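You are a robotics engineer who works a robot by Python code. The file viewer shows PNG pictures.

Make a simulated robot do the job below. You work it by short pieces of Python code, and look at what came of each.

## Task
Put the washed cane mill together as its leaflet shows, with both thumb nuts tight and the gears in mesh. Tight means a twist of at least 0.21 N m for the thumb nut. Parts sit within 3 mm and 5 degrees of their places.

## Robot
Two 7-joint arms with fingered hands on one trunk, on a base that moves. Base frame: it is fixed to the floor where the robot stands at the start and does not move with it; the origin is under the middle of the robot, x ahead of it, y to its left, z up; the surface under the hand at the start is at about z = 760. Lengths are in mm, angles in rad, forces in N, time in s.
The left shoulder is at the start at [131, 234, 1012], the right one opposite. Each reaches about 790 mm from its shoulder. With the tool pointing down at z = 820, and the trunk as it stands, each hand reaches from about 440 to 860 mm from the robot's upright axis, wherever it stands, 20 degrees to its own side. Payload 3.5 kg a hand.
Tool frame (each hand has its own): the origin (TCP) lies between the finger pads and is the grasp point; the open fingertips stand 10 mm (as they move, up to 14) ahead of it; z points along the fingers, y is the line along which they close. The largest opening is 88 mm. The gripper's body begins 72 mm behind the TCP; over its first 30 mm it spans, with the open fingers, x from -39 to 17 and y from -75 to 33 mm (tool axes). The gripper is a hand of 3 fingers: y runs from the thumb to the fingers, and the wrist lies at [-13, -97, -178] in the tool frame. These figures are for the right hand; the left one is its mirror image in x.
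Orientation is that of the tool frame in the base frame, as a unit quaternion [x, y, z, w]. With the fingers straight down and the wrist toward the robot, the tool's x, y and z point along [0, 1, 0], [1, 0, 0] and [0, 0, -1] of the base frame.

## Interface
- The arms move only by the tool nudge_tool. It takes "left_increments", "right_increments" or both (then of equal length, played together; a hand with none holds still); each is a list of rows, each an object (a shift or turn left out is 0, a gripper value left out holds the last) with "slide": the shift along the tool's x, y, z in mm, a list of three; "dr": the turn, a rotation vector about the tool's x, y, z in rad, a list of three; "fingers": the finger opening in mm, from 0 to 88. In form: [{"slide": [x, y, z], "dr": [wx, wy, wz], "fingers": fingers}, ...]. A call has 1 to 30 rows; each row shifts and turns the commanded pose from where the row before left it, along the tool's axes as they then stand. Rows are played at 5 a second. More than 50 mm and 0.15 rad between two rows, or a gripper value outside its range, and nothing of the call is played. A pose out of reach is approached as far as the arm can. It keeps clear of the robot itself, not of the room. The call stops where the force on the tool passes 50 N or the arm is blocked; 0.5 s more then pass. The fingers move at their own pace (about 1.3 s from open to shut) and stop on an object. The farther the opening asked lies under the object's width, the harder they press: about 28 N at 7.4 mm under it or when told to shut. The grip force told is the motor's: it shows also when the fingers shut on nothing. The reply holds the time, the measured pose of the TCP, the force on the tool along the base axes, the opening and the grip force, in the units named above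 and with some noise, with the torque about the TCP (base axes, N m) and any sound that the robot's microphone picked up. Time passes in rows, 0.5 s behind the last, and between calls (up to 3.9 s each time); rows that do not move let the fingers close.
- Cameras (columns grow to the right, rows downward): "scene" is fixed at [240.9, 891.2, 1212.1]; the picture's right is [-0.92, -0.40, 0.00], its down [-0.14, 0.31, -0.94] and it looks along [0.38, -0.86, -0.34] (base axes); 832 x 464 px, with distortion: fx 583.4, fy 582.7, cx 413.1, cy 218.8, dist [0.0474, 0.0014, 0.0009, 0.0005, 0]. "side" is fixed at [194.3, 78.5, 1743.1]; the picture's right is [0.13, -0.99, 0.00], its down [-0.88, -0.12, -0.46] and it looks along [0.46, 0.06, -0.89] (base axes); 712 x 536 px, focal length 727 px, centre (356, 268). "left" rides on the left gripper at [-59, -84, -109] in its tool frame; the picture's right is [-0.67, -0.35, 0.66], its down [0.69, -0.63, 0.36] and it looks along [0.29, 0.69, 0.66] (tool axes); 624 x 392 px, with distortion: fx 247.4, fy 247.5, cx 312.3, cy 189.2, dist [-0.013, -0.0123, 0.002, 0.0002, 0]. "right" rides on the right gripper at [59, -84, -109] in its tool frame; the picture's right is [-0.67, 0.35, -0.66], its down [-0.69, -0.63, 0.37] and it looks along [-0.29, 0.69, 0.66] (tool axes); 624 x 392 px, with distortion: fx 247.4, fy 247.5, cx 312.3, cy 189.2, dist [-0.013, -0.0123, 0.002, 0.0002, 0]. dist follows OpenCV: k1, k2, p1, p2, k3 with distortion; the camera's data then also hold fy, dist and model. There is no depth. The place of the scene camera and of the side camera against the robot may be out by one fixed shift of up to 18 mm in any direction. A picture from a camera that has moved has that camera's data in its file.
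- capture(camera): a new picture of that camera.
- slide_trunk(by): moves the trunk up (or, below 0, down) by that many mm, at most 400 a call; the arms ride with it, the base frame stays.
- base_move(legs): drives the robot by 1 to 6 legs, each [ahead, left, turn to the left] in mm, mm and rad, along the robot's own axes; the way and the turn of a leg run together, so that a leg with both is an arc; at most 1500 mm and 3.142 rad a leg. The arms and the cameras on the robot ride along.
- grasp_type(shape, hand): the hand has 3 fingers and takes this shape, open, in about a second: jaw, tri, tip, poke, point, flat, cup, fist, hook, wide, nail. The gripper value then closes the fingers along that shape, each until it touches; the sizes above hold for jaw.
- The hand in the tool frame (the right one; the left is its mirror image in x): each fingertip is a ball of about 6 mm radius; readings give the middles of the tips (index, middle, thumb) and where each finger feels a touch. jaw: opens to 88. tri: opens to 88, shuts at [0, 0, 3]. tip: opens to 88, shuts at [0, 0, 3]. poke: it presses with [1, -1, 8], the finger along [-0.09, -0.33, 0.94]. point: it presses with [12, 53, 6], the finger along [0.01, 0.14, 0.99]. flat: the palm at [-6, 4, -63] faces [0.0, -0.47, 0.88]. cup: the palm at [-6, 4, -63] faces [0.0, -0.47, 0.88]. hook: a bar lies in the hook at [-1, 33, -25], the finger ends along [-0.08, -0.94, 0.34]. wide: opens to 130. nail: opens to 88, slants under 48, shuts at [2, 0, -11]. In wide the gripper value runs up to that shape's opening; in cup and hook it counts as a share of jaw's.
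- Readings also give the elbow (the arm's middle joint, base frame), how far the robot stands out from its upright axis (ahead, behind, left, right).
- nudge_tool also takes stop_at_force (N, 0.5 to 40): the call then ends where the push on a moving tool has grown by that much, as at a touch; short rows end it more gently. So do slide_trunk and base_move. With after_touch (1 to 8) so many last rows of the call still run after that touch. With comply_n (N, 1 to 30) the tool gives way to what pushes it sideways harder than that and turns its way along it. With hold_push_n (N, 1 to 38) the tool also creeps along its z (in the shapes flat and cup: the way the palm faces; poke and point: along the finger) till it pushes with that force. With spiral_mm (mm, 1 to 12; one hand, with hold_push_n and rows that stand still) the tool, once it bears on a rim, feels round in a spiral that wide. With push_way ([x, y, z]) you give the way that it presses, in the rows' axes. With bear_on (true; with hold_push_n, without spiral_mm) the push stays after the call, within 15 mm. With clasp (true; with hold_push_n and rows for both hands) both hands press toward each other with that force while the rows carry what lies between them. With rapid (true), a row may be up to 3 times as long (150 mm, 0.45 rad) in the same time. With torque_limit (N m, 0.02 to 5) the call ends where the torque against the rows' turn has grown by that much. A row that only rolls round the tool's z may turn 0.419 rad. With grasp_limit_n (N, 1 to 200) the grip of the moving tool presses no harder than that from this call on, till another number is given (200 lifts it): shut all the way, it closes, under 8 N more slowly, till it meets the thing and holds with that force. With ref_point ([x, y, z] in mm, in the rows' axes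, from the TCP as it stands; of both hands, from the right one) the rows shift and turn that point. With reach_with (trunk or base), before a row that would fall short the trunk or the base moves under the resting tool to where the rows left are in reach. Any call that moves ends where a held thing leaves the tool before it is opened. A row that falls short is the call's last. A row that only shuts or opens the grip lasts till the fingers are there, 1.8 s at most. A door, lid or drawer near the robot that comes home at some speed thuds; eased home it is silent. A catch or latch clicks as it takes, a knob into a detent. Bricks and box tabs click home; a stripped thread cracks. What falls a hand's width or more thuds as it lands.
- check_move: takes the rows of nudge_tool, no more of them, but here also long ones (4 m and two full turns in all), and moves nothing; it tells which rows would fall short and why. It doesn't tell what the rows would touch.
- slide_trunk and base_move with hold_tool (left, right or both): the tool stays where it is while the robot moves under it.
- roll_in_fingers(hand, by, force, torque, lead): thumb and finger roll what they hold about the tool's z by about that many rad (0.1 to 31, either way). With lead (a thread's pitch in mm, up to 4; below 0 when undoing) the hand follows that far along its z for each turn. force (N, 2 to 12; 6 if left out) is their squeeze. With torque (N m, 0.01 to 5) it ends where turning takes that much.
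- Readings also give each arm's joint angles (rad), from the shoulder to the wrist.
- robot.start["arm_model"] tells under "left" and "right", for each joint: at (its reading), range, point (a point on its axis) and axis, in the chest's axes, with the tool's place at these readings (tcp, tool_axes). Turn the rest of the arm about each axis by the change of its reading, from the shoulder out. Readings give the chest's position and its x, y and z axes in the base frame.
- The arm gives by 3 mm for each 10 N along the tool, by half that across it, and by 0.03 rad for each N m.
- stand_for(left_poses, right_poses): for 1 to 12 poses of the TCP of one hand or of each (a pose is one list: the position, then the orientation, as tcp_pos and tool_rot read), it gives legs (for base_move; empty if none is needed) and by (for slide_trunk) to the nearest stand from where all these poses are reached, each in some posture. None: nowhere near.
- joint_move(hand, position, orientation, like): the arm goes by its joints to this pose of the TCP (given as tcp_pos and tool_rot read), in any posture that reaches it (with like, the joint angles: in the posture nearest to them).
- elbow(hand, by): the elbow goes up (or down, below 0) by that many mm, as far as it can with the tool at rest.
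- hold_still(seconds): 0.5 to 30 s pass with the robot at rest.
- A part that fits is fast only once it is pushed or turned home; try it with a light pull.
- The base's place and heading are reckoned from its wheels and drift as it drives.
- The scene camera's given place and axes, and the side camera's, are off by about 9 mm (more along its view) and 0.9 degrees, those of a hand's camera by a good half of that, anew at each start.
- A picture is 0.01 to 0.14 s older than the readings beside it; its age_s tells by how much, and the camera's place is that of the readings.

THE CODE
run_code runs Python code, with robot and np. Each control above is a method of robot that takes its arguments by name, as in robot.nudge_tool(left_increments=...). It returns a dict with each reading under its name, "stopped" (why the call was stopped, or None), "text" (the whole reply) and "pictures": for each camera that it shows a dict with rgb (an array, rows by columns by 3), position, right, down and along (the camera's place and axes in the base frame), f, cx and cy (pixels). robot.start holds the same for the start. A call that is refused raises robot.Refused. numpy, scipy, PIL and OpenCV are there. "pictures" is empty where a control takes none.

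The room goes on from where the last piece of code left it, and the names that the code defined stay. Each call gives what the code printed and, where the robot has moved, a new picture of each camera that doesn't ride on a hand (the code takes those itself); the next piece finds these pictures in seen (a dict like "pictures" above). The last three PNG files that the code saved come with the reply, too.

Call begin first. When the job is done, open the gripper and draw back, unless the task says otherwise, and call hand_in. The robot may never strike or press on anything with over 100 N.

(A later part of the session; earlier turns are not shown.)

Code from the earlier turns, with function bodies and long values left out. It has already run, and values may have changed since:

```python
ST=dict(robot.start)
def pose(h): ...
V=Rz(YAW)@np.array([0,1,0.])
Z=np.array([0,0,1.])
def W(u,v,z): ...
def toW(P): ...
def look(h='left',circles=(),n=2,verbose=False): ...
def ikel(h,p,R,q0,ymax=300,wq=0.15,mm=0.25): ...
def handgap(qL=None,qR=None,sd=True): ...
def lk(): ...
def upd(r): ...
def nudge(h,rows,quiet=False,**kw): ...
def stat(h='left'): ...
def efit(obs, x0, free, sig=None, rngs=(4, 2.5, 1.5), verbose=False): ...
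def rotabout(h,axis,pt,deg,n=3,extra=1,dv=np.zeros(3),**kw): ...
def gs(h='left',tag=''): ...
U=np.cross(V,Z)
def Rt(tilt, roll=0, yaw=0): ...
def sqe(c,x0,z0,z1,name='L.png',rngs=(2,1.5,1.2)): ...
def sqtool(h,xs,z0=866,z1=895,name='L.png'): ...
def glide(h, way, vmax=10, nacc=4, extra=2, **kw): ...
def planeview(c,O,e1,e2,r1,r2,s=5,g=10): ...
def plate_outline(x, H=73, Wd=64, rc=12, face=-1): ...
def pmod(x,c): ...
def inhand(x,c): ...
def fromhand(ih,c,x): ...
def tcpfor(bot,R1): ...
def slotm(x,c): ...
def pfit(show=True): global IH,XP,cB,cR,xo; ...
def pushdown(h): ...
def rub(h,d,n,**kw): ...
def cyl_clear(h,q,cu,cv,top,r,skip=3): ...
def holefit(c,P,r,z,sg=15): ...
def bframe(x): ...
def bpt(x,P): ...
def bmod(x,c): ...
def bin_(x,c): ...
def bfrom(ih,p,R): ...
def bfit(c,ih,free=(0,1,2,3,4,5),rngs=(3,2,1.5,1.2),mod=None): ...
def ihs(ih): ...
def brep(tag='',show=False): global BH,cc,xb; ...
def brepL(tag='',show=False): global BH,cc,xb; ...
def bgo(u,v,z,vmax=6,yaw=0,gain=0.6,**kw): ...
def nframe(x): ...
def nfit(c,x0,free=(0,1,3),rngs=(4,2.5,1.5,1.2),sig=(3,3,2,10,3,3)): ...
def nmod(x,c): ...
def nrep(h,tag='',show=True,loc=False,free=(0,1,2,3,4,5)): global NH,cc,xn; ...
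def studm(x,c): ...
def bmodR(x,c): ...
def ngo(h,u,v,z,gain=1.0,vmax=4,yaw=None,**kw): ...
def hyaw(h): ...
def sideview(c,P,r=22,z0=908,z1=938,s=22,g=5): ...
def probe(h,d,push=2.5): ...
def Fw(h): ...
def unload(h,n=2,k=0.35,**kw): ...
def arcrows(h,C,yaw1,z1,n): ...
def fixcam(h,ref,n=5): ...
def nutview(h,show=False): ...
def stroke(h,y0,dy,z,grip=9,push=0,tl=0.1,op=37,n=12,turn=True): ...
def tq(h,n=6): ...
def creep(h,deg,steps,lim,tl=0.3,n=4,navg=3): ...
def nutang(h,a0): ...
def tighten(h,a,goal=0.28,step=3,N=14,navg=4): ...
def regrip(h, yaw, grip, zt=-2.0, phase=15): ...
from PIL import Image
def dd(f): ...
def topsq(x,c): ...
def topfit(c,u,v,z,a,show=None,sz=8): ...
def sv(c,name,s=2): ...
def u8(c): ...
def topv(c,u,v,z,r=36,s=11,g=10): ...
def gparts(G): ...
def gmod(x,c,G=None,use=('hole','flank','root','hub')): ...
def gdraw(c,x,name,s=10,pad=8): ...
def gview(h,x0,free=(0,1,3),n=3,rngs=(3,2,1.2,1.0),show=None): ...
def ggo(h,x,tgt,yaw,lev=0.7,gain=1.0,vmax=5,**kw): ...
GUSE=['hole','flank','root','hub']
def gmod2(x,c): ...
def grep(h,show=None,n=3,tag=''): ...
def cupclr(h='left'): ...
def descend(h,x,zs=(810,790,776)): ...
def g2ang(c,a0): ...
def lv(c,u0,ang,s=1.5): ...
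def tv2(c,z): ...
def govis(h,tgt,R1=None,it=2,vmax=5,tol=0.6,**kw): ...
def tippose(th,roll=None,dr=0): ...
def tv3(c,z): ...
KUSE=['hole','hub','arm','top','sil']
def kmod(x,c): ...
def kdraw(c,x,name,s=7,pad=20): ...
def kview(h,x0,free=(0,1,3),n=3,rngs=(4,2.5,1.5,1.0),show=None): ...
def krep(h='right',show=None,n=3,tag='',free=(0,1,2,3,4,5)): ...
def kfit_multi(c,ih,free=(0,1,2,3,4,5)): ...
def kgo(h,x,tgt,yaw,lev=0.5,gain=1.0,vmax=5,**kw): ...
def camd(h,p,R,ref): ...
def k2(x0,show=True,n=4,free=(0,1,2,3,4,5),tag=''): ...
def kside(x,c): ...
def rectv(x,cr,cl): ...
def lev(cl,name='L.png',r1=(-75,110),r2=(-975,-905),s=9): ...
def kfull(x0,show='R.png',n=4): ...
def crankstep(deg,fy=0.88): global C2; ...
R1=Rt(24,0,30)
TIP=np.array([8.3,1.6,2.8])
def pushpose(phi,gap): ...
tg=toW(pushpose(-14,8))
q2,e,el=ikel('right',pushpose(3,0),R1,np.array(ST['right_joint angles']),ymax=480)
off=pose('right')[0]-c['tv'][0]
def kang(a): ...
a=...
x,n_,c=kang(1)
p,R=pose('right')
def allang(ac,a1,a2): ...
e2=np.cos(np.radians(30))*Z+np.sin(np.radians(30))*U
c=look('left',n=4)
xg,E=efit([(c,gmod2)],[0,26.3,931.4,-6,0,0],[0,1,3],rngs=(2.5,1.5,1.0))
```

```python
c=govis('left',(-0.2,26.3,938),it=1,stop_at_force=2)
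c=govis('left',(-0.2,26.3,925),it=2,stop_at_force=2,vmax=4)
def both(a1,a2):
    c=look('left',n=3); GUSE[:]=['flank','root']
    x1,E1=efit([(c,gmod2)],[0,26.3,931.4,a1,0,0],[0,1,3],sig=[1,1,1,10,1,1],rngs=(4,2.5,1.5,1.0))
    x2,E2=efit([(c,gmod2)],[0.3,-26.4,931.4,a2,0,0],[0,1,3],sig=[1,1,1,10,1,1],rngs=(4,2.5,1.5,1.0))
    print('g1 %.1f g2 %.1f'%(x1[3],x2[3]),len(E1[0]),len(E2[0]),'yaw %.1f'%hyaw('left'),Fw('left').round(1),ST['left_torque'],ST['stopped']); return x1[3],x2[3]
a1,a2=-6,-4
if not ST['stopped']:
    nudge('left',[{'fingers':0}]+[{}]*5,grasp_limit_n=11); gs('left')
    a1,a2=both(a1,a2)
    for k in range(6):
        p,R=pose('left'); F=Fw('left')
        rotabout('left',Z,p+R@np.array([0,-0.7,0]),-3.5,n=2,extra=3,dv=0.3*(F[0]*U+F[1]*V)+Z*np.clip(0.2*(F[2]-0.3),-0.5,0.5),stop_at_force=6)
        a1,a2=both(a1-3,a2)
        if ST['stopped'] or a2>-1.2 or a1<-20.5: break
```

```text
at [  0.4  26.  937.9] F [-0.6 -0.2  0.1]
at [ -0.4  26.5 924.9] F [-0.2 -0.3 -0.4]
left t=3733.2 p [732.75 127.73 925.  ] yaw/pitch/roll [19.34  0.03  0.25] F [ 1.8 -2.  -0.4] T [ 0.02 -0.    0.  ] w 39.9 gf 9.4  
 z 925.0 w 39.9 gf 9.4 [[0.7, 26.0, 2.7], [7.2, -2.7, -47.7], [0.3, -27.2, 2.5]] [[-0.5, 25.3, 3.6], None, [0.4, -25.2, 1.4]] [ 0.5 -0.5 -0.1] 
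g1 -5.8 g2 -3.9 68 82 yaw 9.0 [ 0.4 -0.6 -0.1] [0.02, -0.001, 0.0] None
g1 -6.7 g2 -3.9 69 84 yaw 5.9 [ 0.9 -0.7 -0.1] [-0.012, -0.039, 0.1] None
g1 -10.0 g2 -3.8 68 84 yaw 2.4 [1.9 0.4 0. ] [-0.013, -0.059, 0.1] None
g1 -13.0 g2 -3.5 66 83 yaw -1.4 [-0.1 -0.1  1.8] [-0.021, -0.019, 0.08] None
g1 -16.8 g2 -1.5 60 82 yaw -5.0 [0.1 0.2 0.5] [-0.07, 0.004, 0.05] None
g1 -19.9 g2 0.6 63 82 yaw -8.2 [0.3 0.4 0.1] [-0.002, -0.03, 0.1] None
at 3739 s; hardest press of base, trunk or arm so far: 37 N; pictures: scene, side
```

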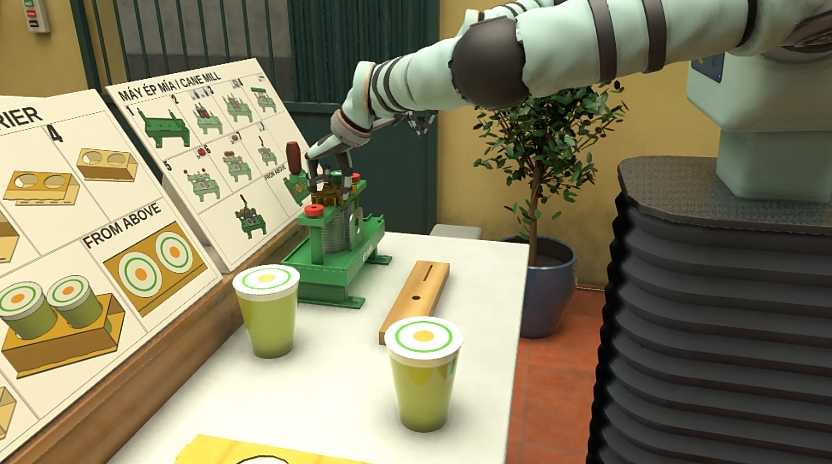

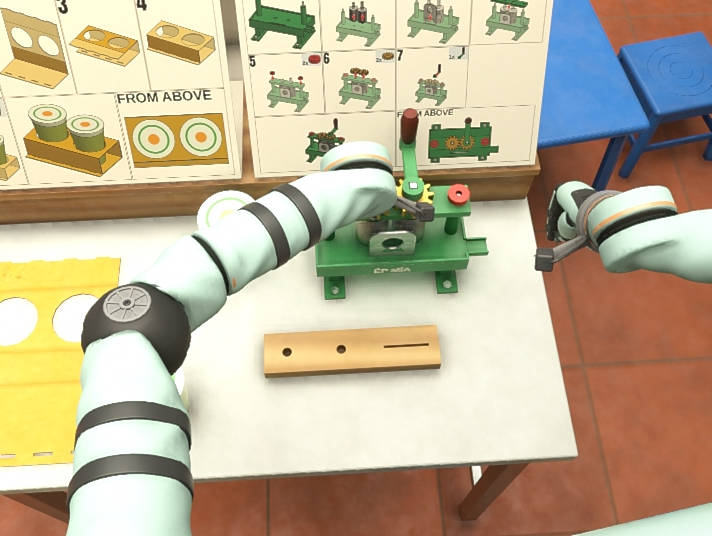

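```python
for k in range(3):
    p,R=pose('left'); F=Fw('left')
    rotabout('left',Z,p+R@np.array([0,-0.7,0]),float(np.clip(-15-a1+0.7,1,4)),n=2,extra=3,dv=0.3*(F[0]*U+F[1]*V),stop_at_force=6)
    a1,a2=both(a1+2,a2)
    if a1>-16: break
nudge('left',[{'fingers':66},{},{}]); print(ST['stopped'])
p,R=pose('left'); glide('left',[(p+Z*38,R)],vmax=6,stop_at_force=2.5); print(ST['stopped'])
glide('left',[(W(-8,70,968),Rt(0,0,0))],vmax=8)
a1,a2=both(a1,a2)
c=look('left',n=6)
s1,i1=topfit(c,0.3,26.3,930.7,0); s2,i2=topfit(c,0.5,-26.4,948.3,0); print(s1.round(1),s2.round(1))
KUSE[:]=['hole','hub','arm','top','sil']
xk,E=efit([(c,kmod)],[1,-26.4,931.5,0,0.5,0],[0,1,3,4,5],rngs=(4,2,1.2,1.0)); print(xk.round(1),len(E[0]))
Image.fromarray(planeview(u8(c),W(0,0,927),-V,-U,(-110,110),(-60,45),s=7,g=0)).save('R.png'); sv(c,'L.png')
nudge('left',[{'fingers':40}],quiet=True)
glide('left',[(W(0,88,958),Rt(0,0,-10))],vmax=8)
for k in range(2):
    x,t,nn=nutview('left'); print('left nut',x.round(1),nn)
```

```text
g1 -18.4 g2 0.7 65 81 yaw -4.7 [ 0.4 -1.1  0.1] [-0.009, 0.011, 0.0] None
g1 -15.2 g2 0.6 67 78 yaw -0.7 [-0.9 -0.8  0. ] [0.018, -0.031, -0.01] None
left t=3742.9 p [734.26 128.05 925.6 ] yaw/pitch/roll [ 9.67 -0.11  0.23] F [ 0.07 -0.6  -0.8 ] T [-0.01  0.    0.02] w 65.3 gf 0.0  
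None
None
g1 -15.7 g2 0.6 108 84 yaw 0.3 [0.1 0.1 0.1] [0.029, -0.012, 0.0] None
[ -0.2  26.6 -16.5   7.5] [  0.3 -26.6  -1.3   7.7]
[  1.2 -26.6 931.5  -0.2   1.4   0.3] 101
left nut [ -0.9  89.7 925.7  -3.4   0.    0. ] 60
left nut [ -0.9  89.7 925.7  -4.3   0.    0. ] 61
at 3752 s; hardest press of base, trunk or arm so far: 37 N; pictures: scene, side, R.png, L.png
```

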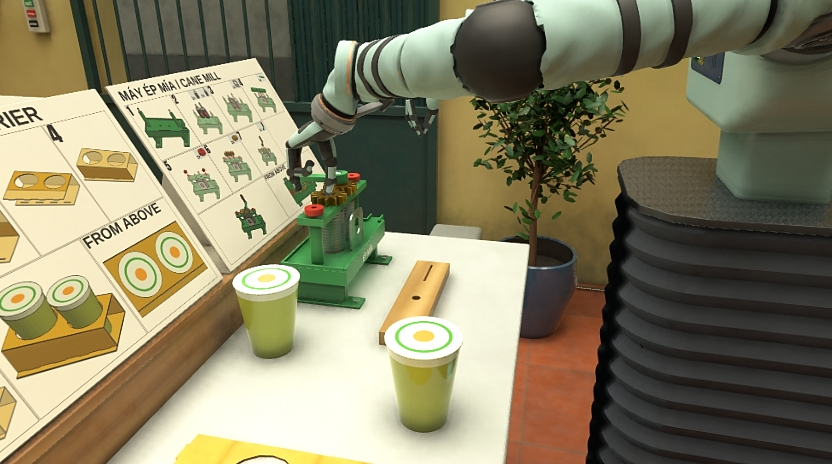

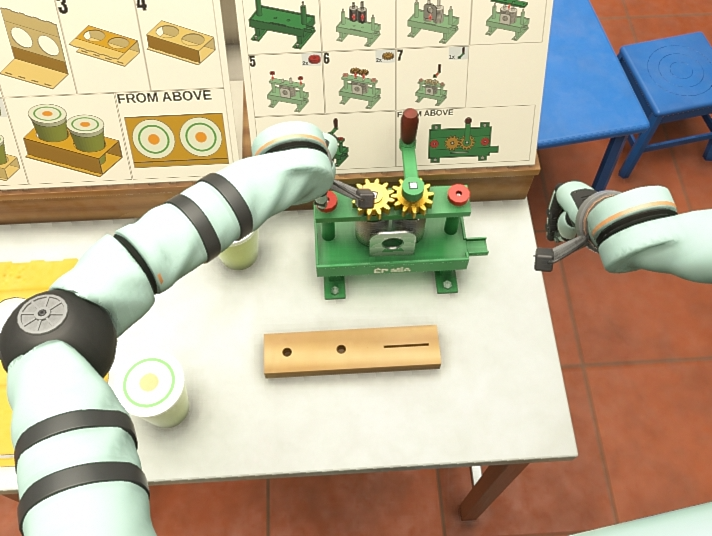

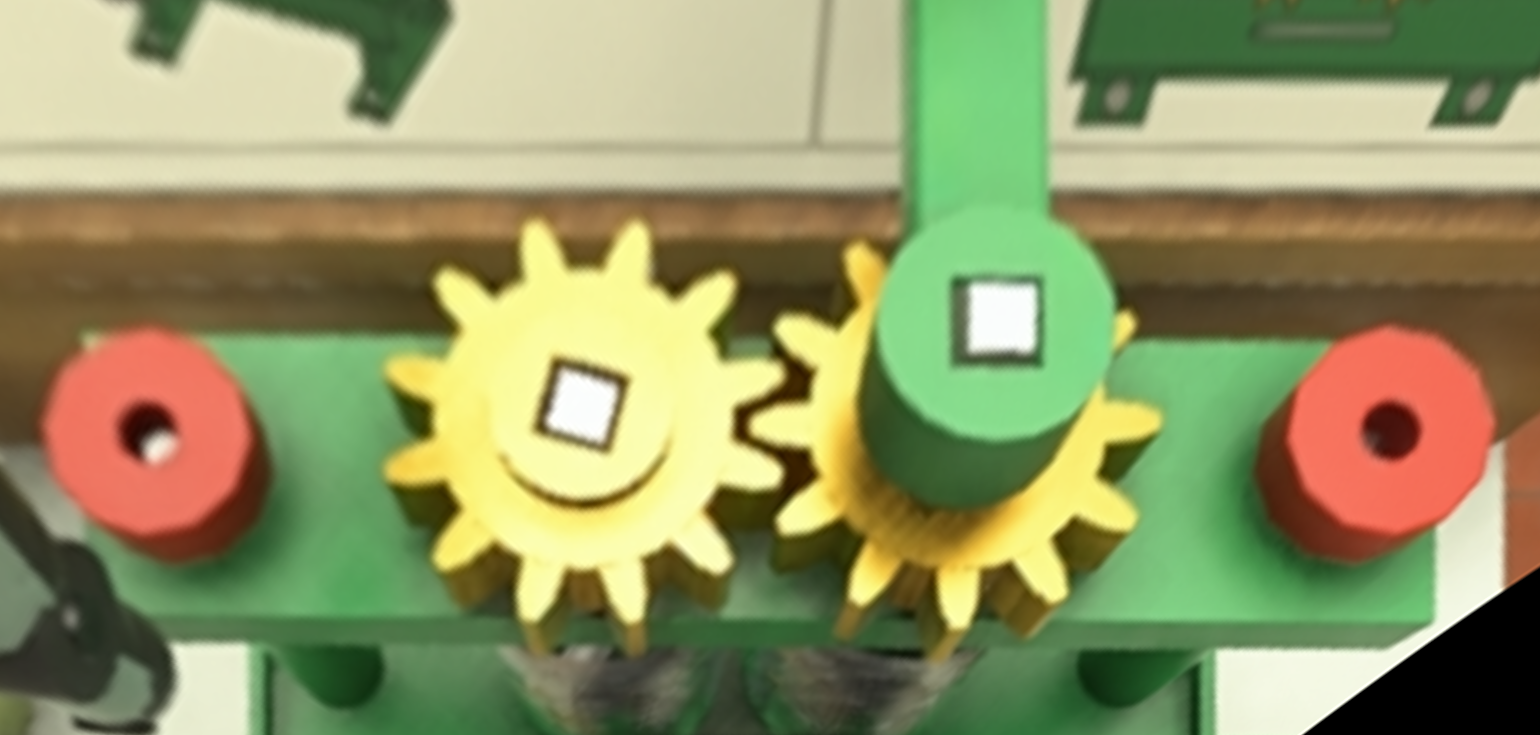

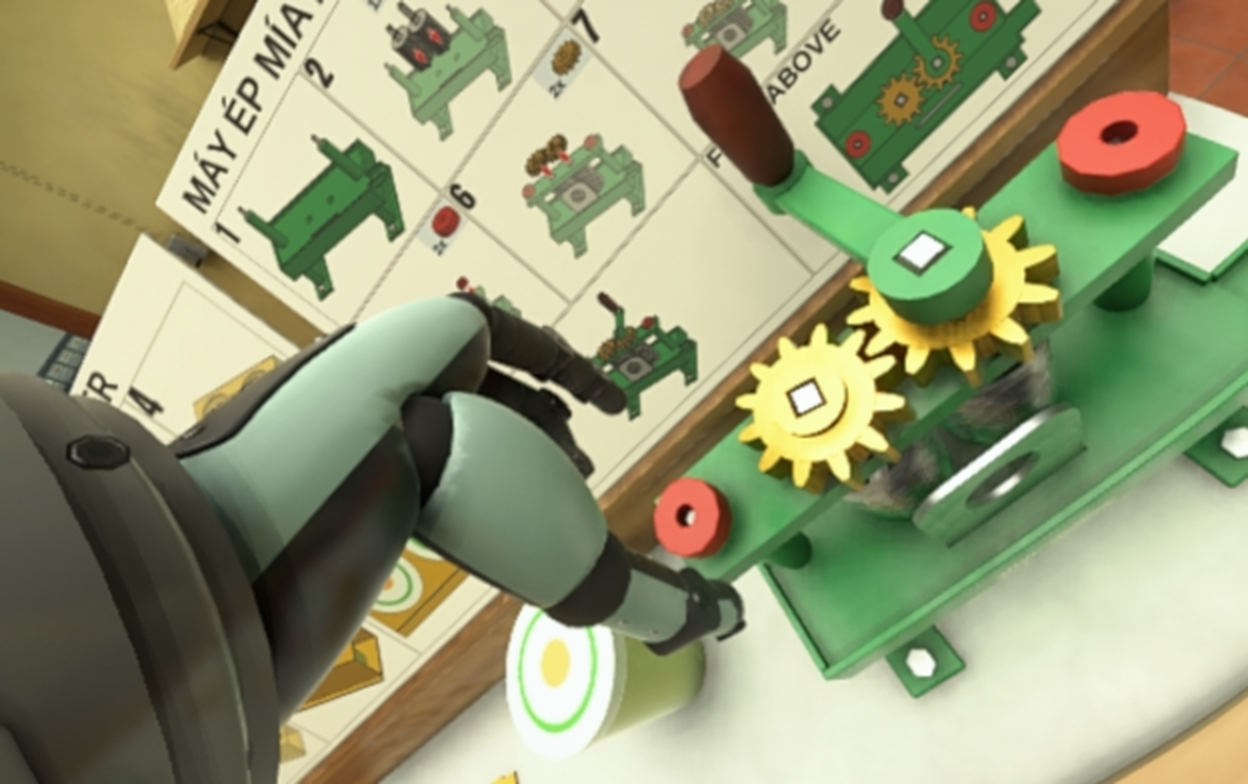

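```python
glide('left',[(W(-70,150,985),Rt(0,0,-10))],vmax=12); print(ST['stopped'])
nudge('right',[{'fingers':40}],quiet=True,grasp_limit_n=200)
glide('right',[(W(-30,-120,985),Rt(0,0,10)),(W(-8,-100,962),Rt(0,0,15))],vmax=10); print(ST['stopped'])
for k in range(3):
    x,t,nn=nutview('right'); print('right nut',x.round(1),nn)
glide('right',[(W(-100,-130,975),Rt(10,0,10)),(W(-110,-95,905),Rt(44,0,25))],vmax=11); print(ST['stopped']); stat('right')
c=look('right',n=8); print(toW(np.array(c['position'])).round(0))
Image.fromarray(planeview(u8(c),W(0,0,0),-V,-Z,(-115,60),(-1005,-800),s=6,g=10)).save('R.png')
glide('right',[(W(-130,-190,950),Rt(10,0,5))],vmax=12); print(ST['stopped'])
glide('left',[(W(-95,120,950),Rt(22,0,-18)),(W(-90,85,905),Rt(44,0,-25))],vmax=10); print(ST['stopped']); stat('left'); print(cupclr())
c=look('left',n=8); print(toW(np.array(c['position'])).round(0))
Image.fromarray(planeview(u8(c),W(0,0,0),-V,-Z,(-60,115),(-1005,-800),s=6,g=10)).save('L.png')
```

```text
None
None
right nut [  0.1 -89.9 925.2   2.4   0.    0. ] 67
right nut [  0.1 -89.8 925.2   2.5   0.    0. ] 67
right nut [  0.2 -89.9 925.2   1.9   0.    0. ] 67
None
right B [519.8 -66.7 906.1] q [ 0.71  0.76 -1.22  1.8  -0.51 -0.85  1.98] elb [ 220. -403. 1052.] clr (np.float64(61.746163511173535), 'bridge') w 38.3 
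[-261. -101.  926.]
None
None
left B [540.8 118.  905.2] q [ 0.55  0.78 -0.97  1.75 -0.57 -0.58  1.79] elb [ 188.  423. 1036.] clr (np.float64(39.81204911688055), 'bridge') w 40.2 
(80, 12, 125)
[-241.   94.  929.]
at 3773 s; hardest press of base, trunk or arm so far: 37 N; pictures: scene, side, R.png, L.png
```

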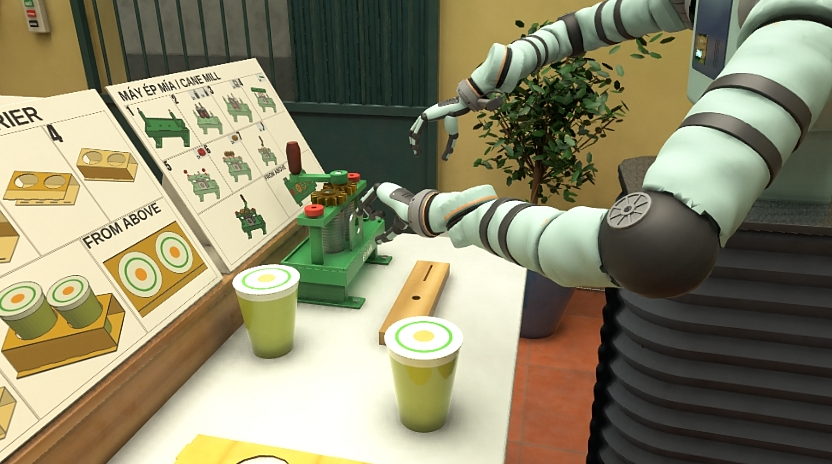

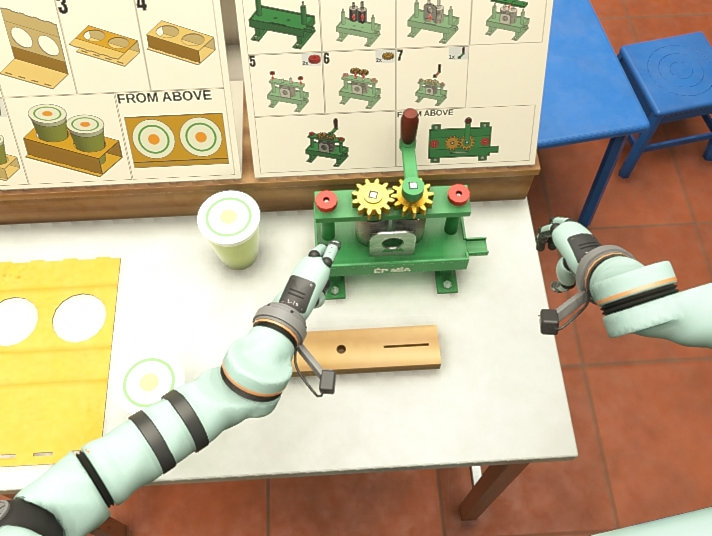

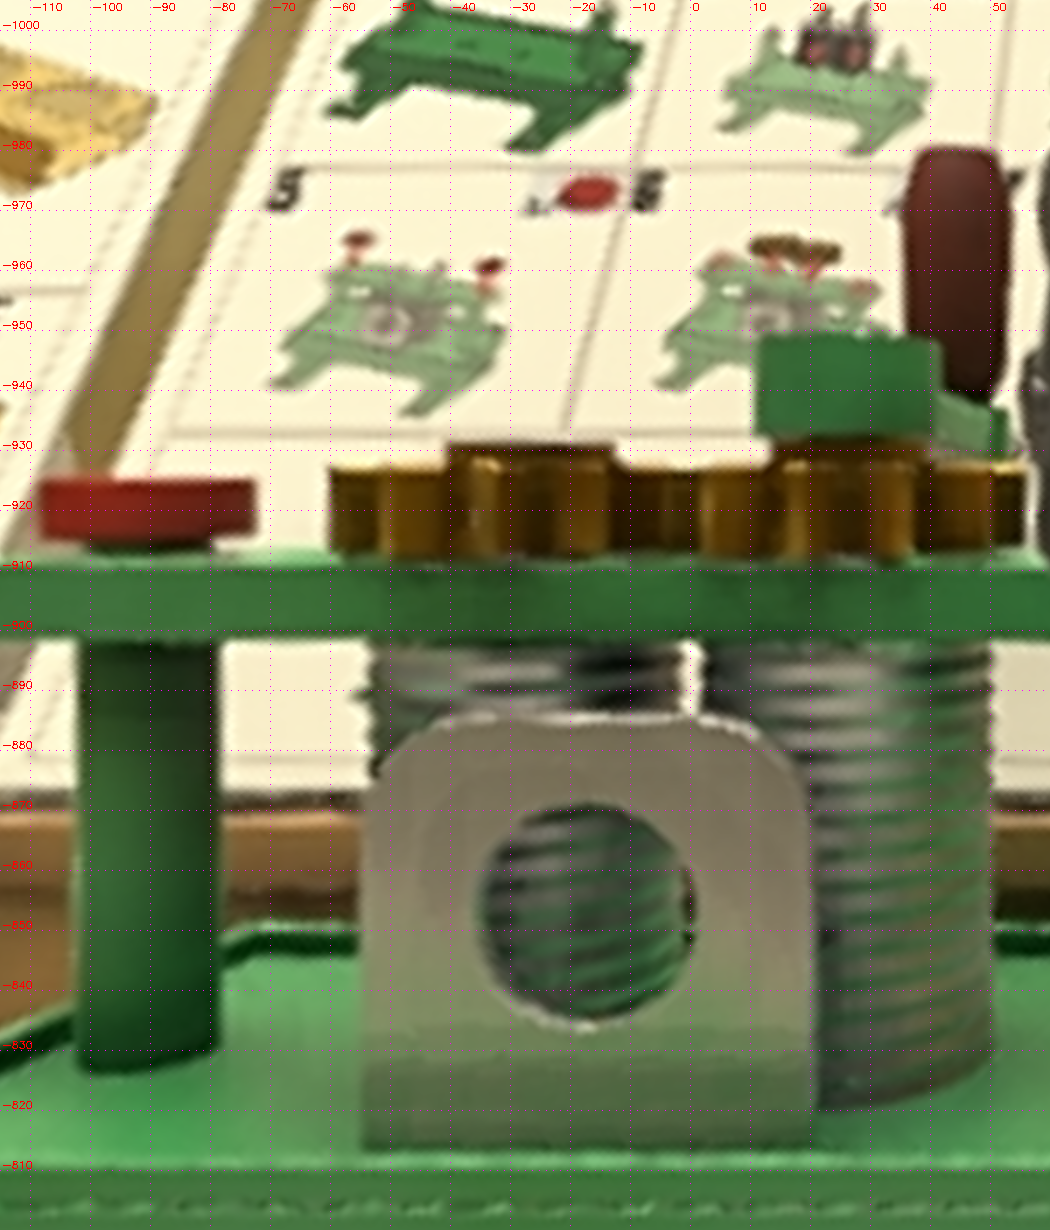

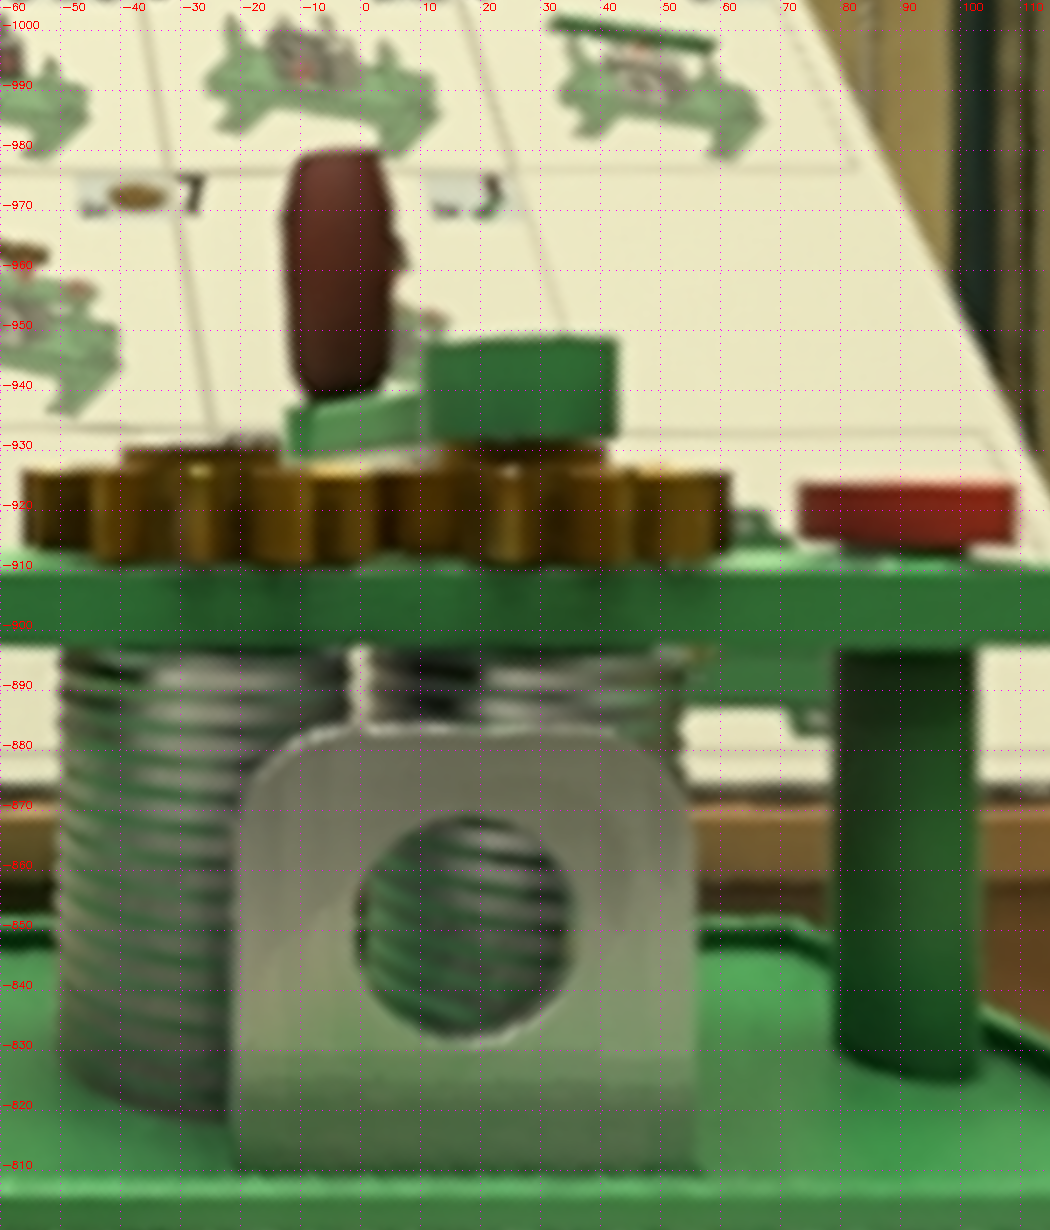

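```python
glide('left',[(W(-120,110,950),Rt(25,0,-18)),(W(-150,190,1000),Rt(5,0,-8))],vmax=11); print(ST['stopped'],cupclr())
glide('right',[(W(-150,-230,990),Rt(5,0,5))],vmax=11); print(ST['stopped'])
nudge('left',[{'fingers':80},{},{}],quiet=True); nudge('right',[{'fingers':80},{},{}],quiet=True)
upd(robot.base_move(legs=[[-170,0,0]])); print(ST['stopped'])
upd(robot.hold_still(seconds=3)); print(ST['text'][-600:])
def grab(cam):
    r=robot.capture(camera=cam); 
    return r['pictures'][cam]['rgb'] if 'pictures' in r else r['rgb']
for cam,nm in (('side','L.png'),('scene','R.png')):
    a=np.array(robot.start['pictures'][cam]['rgb']); b=np.array(grab(cam))
    Image.fromarray(np.hstack([a,b]).astype(np.uint8)).save(nm)
```

```text
None (146, 1, 151)
None
None
orque: [0.02, 0.0, 0.01]
right_grip_width: 81.4
right_finger_force: 0.0
right_shape: tri
right_fingertips: [[6.9, 46.1, 4.0], [-7.1, 45.8, 4.2], [-0.3, -47.4, 2.7]]
right_joint angles: [1.061, 1.194, -1.152, 2.154, 1.051, -1.375, 1.676]
right_elbow: [415.4, -562.4, 1201.6]
trunk travel left (down, up): [-304.0, 150.0]
robot x, y, heading: [86.2, -160.5, 0.231]
stands out: [542.0, 255.0, 550.0, 535.0]
chest position: [73.6, -161.6, 1228.0]
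chest axes: [[0.9715, 0.2284, -0.064], [-0.2289, 0.9735, -0.0001], [0.0623, 0.0147, 0.9979]]
hardest press of base, trunk or arm so far: 37 N
stops so far: 6
at 3787 s; hardest press of base, trunk or arm so far: 37 N; pictures: scene, side, L.png, R.png
```

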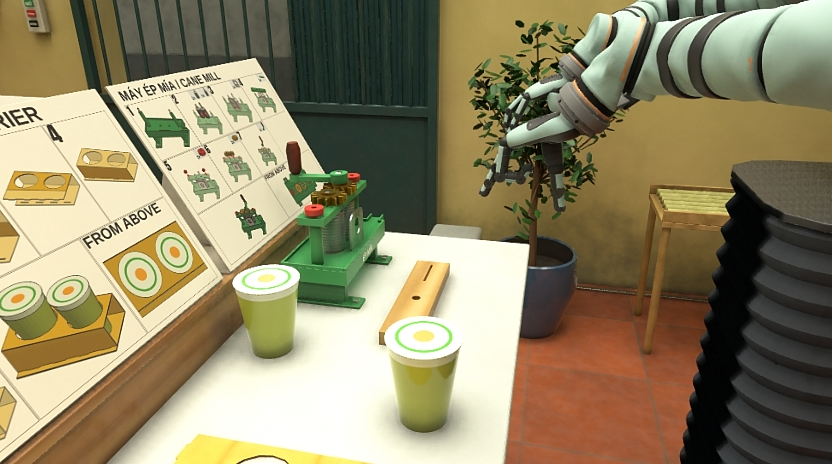

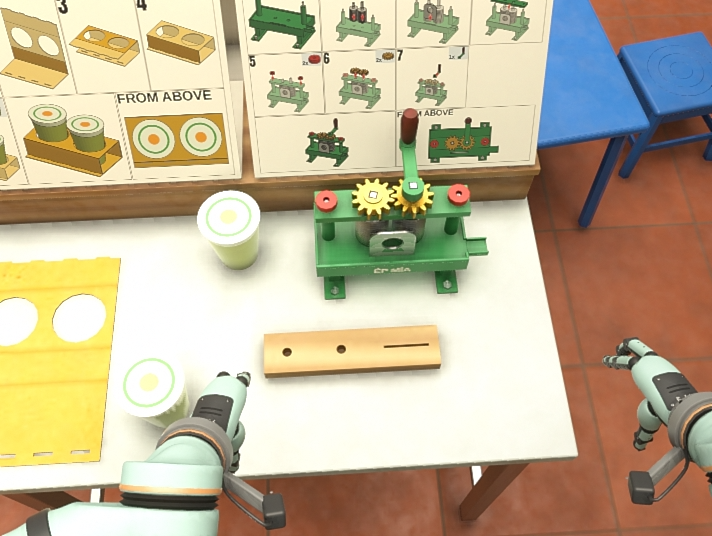

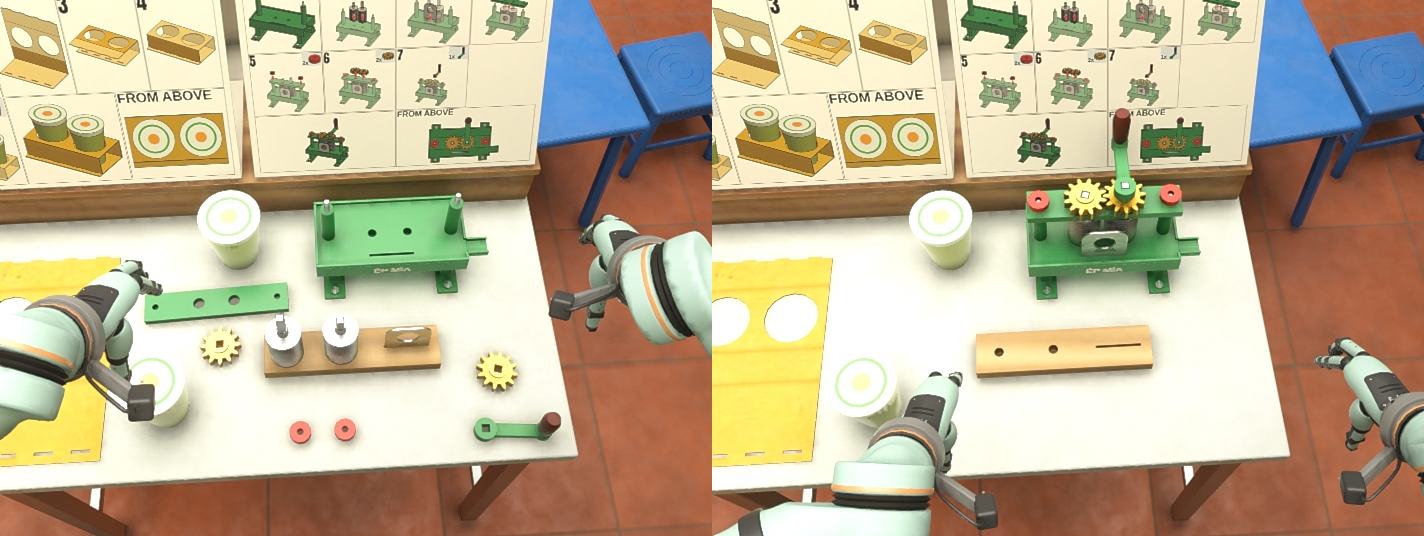

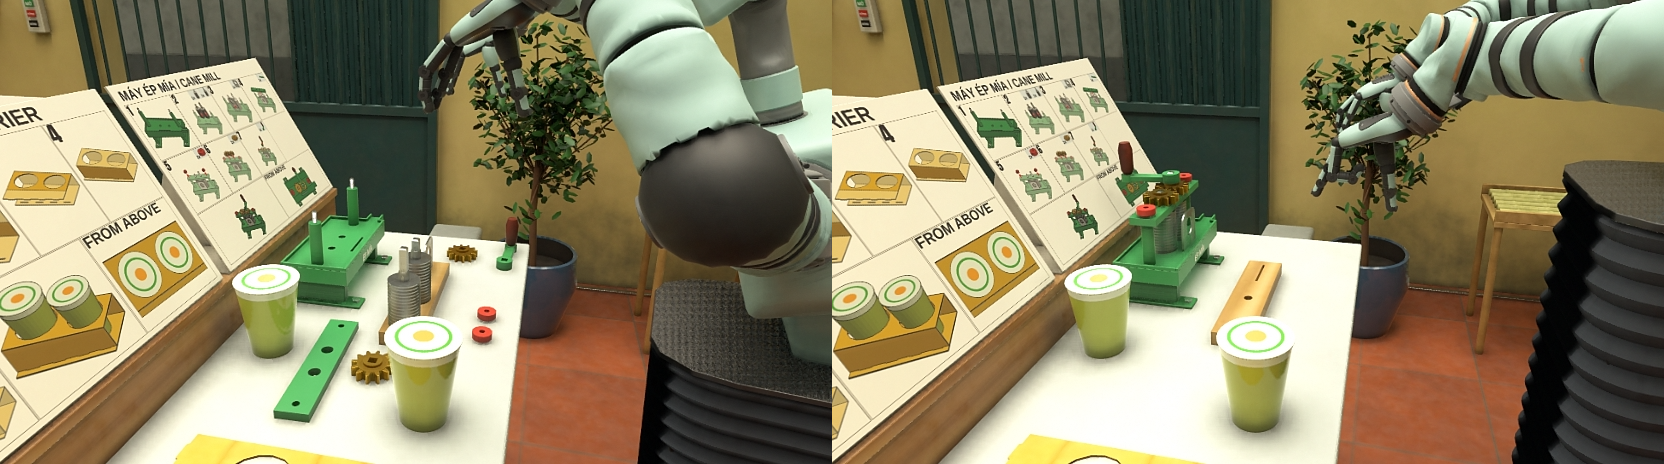

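Request:
hand_in()

```text
Handed in.
```

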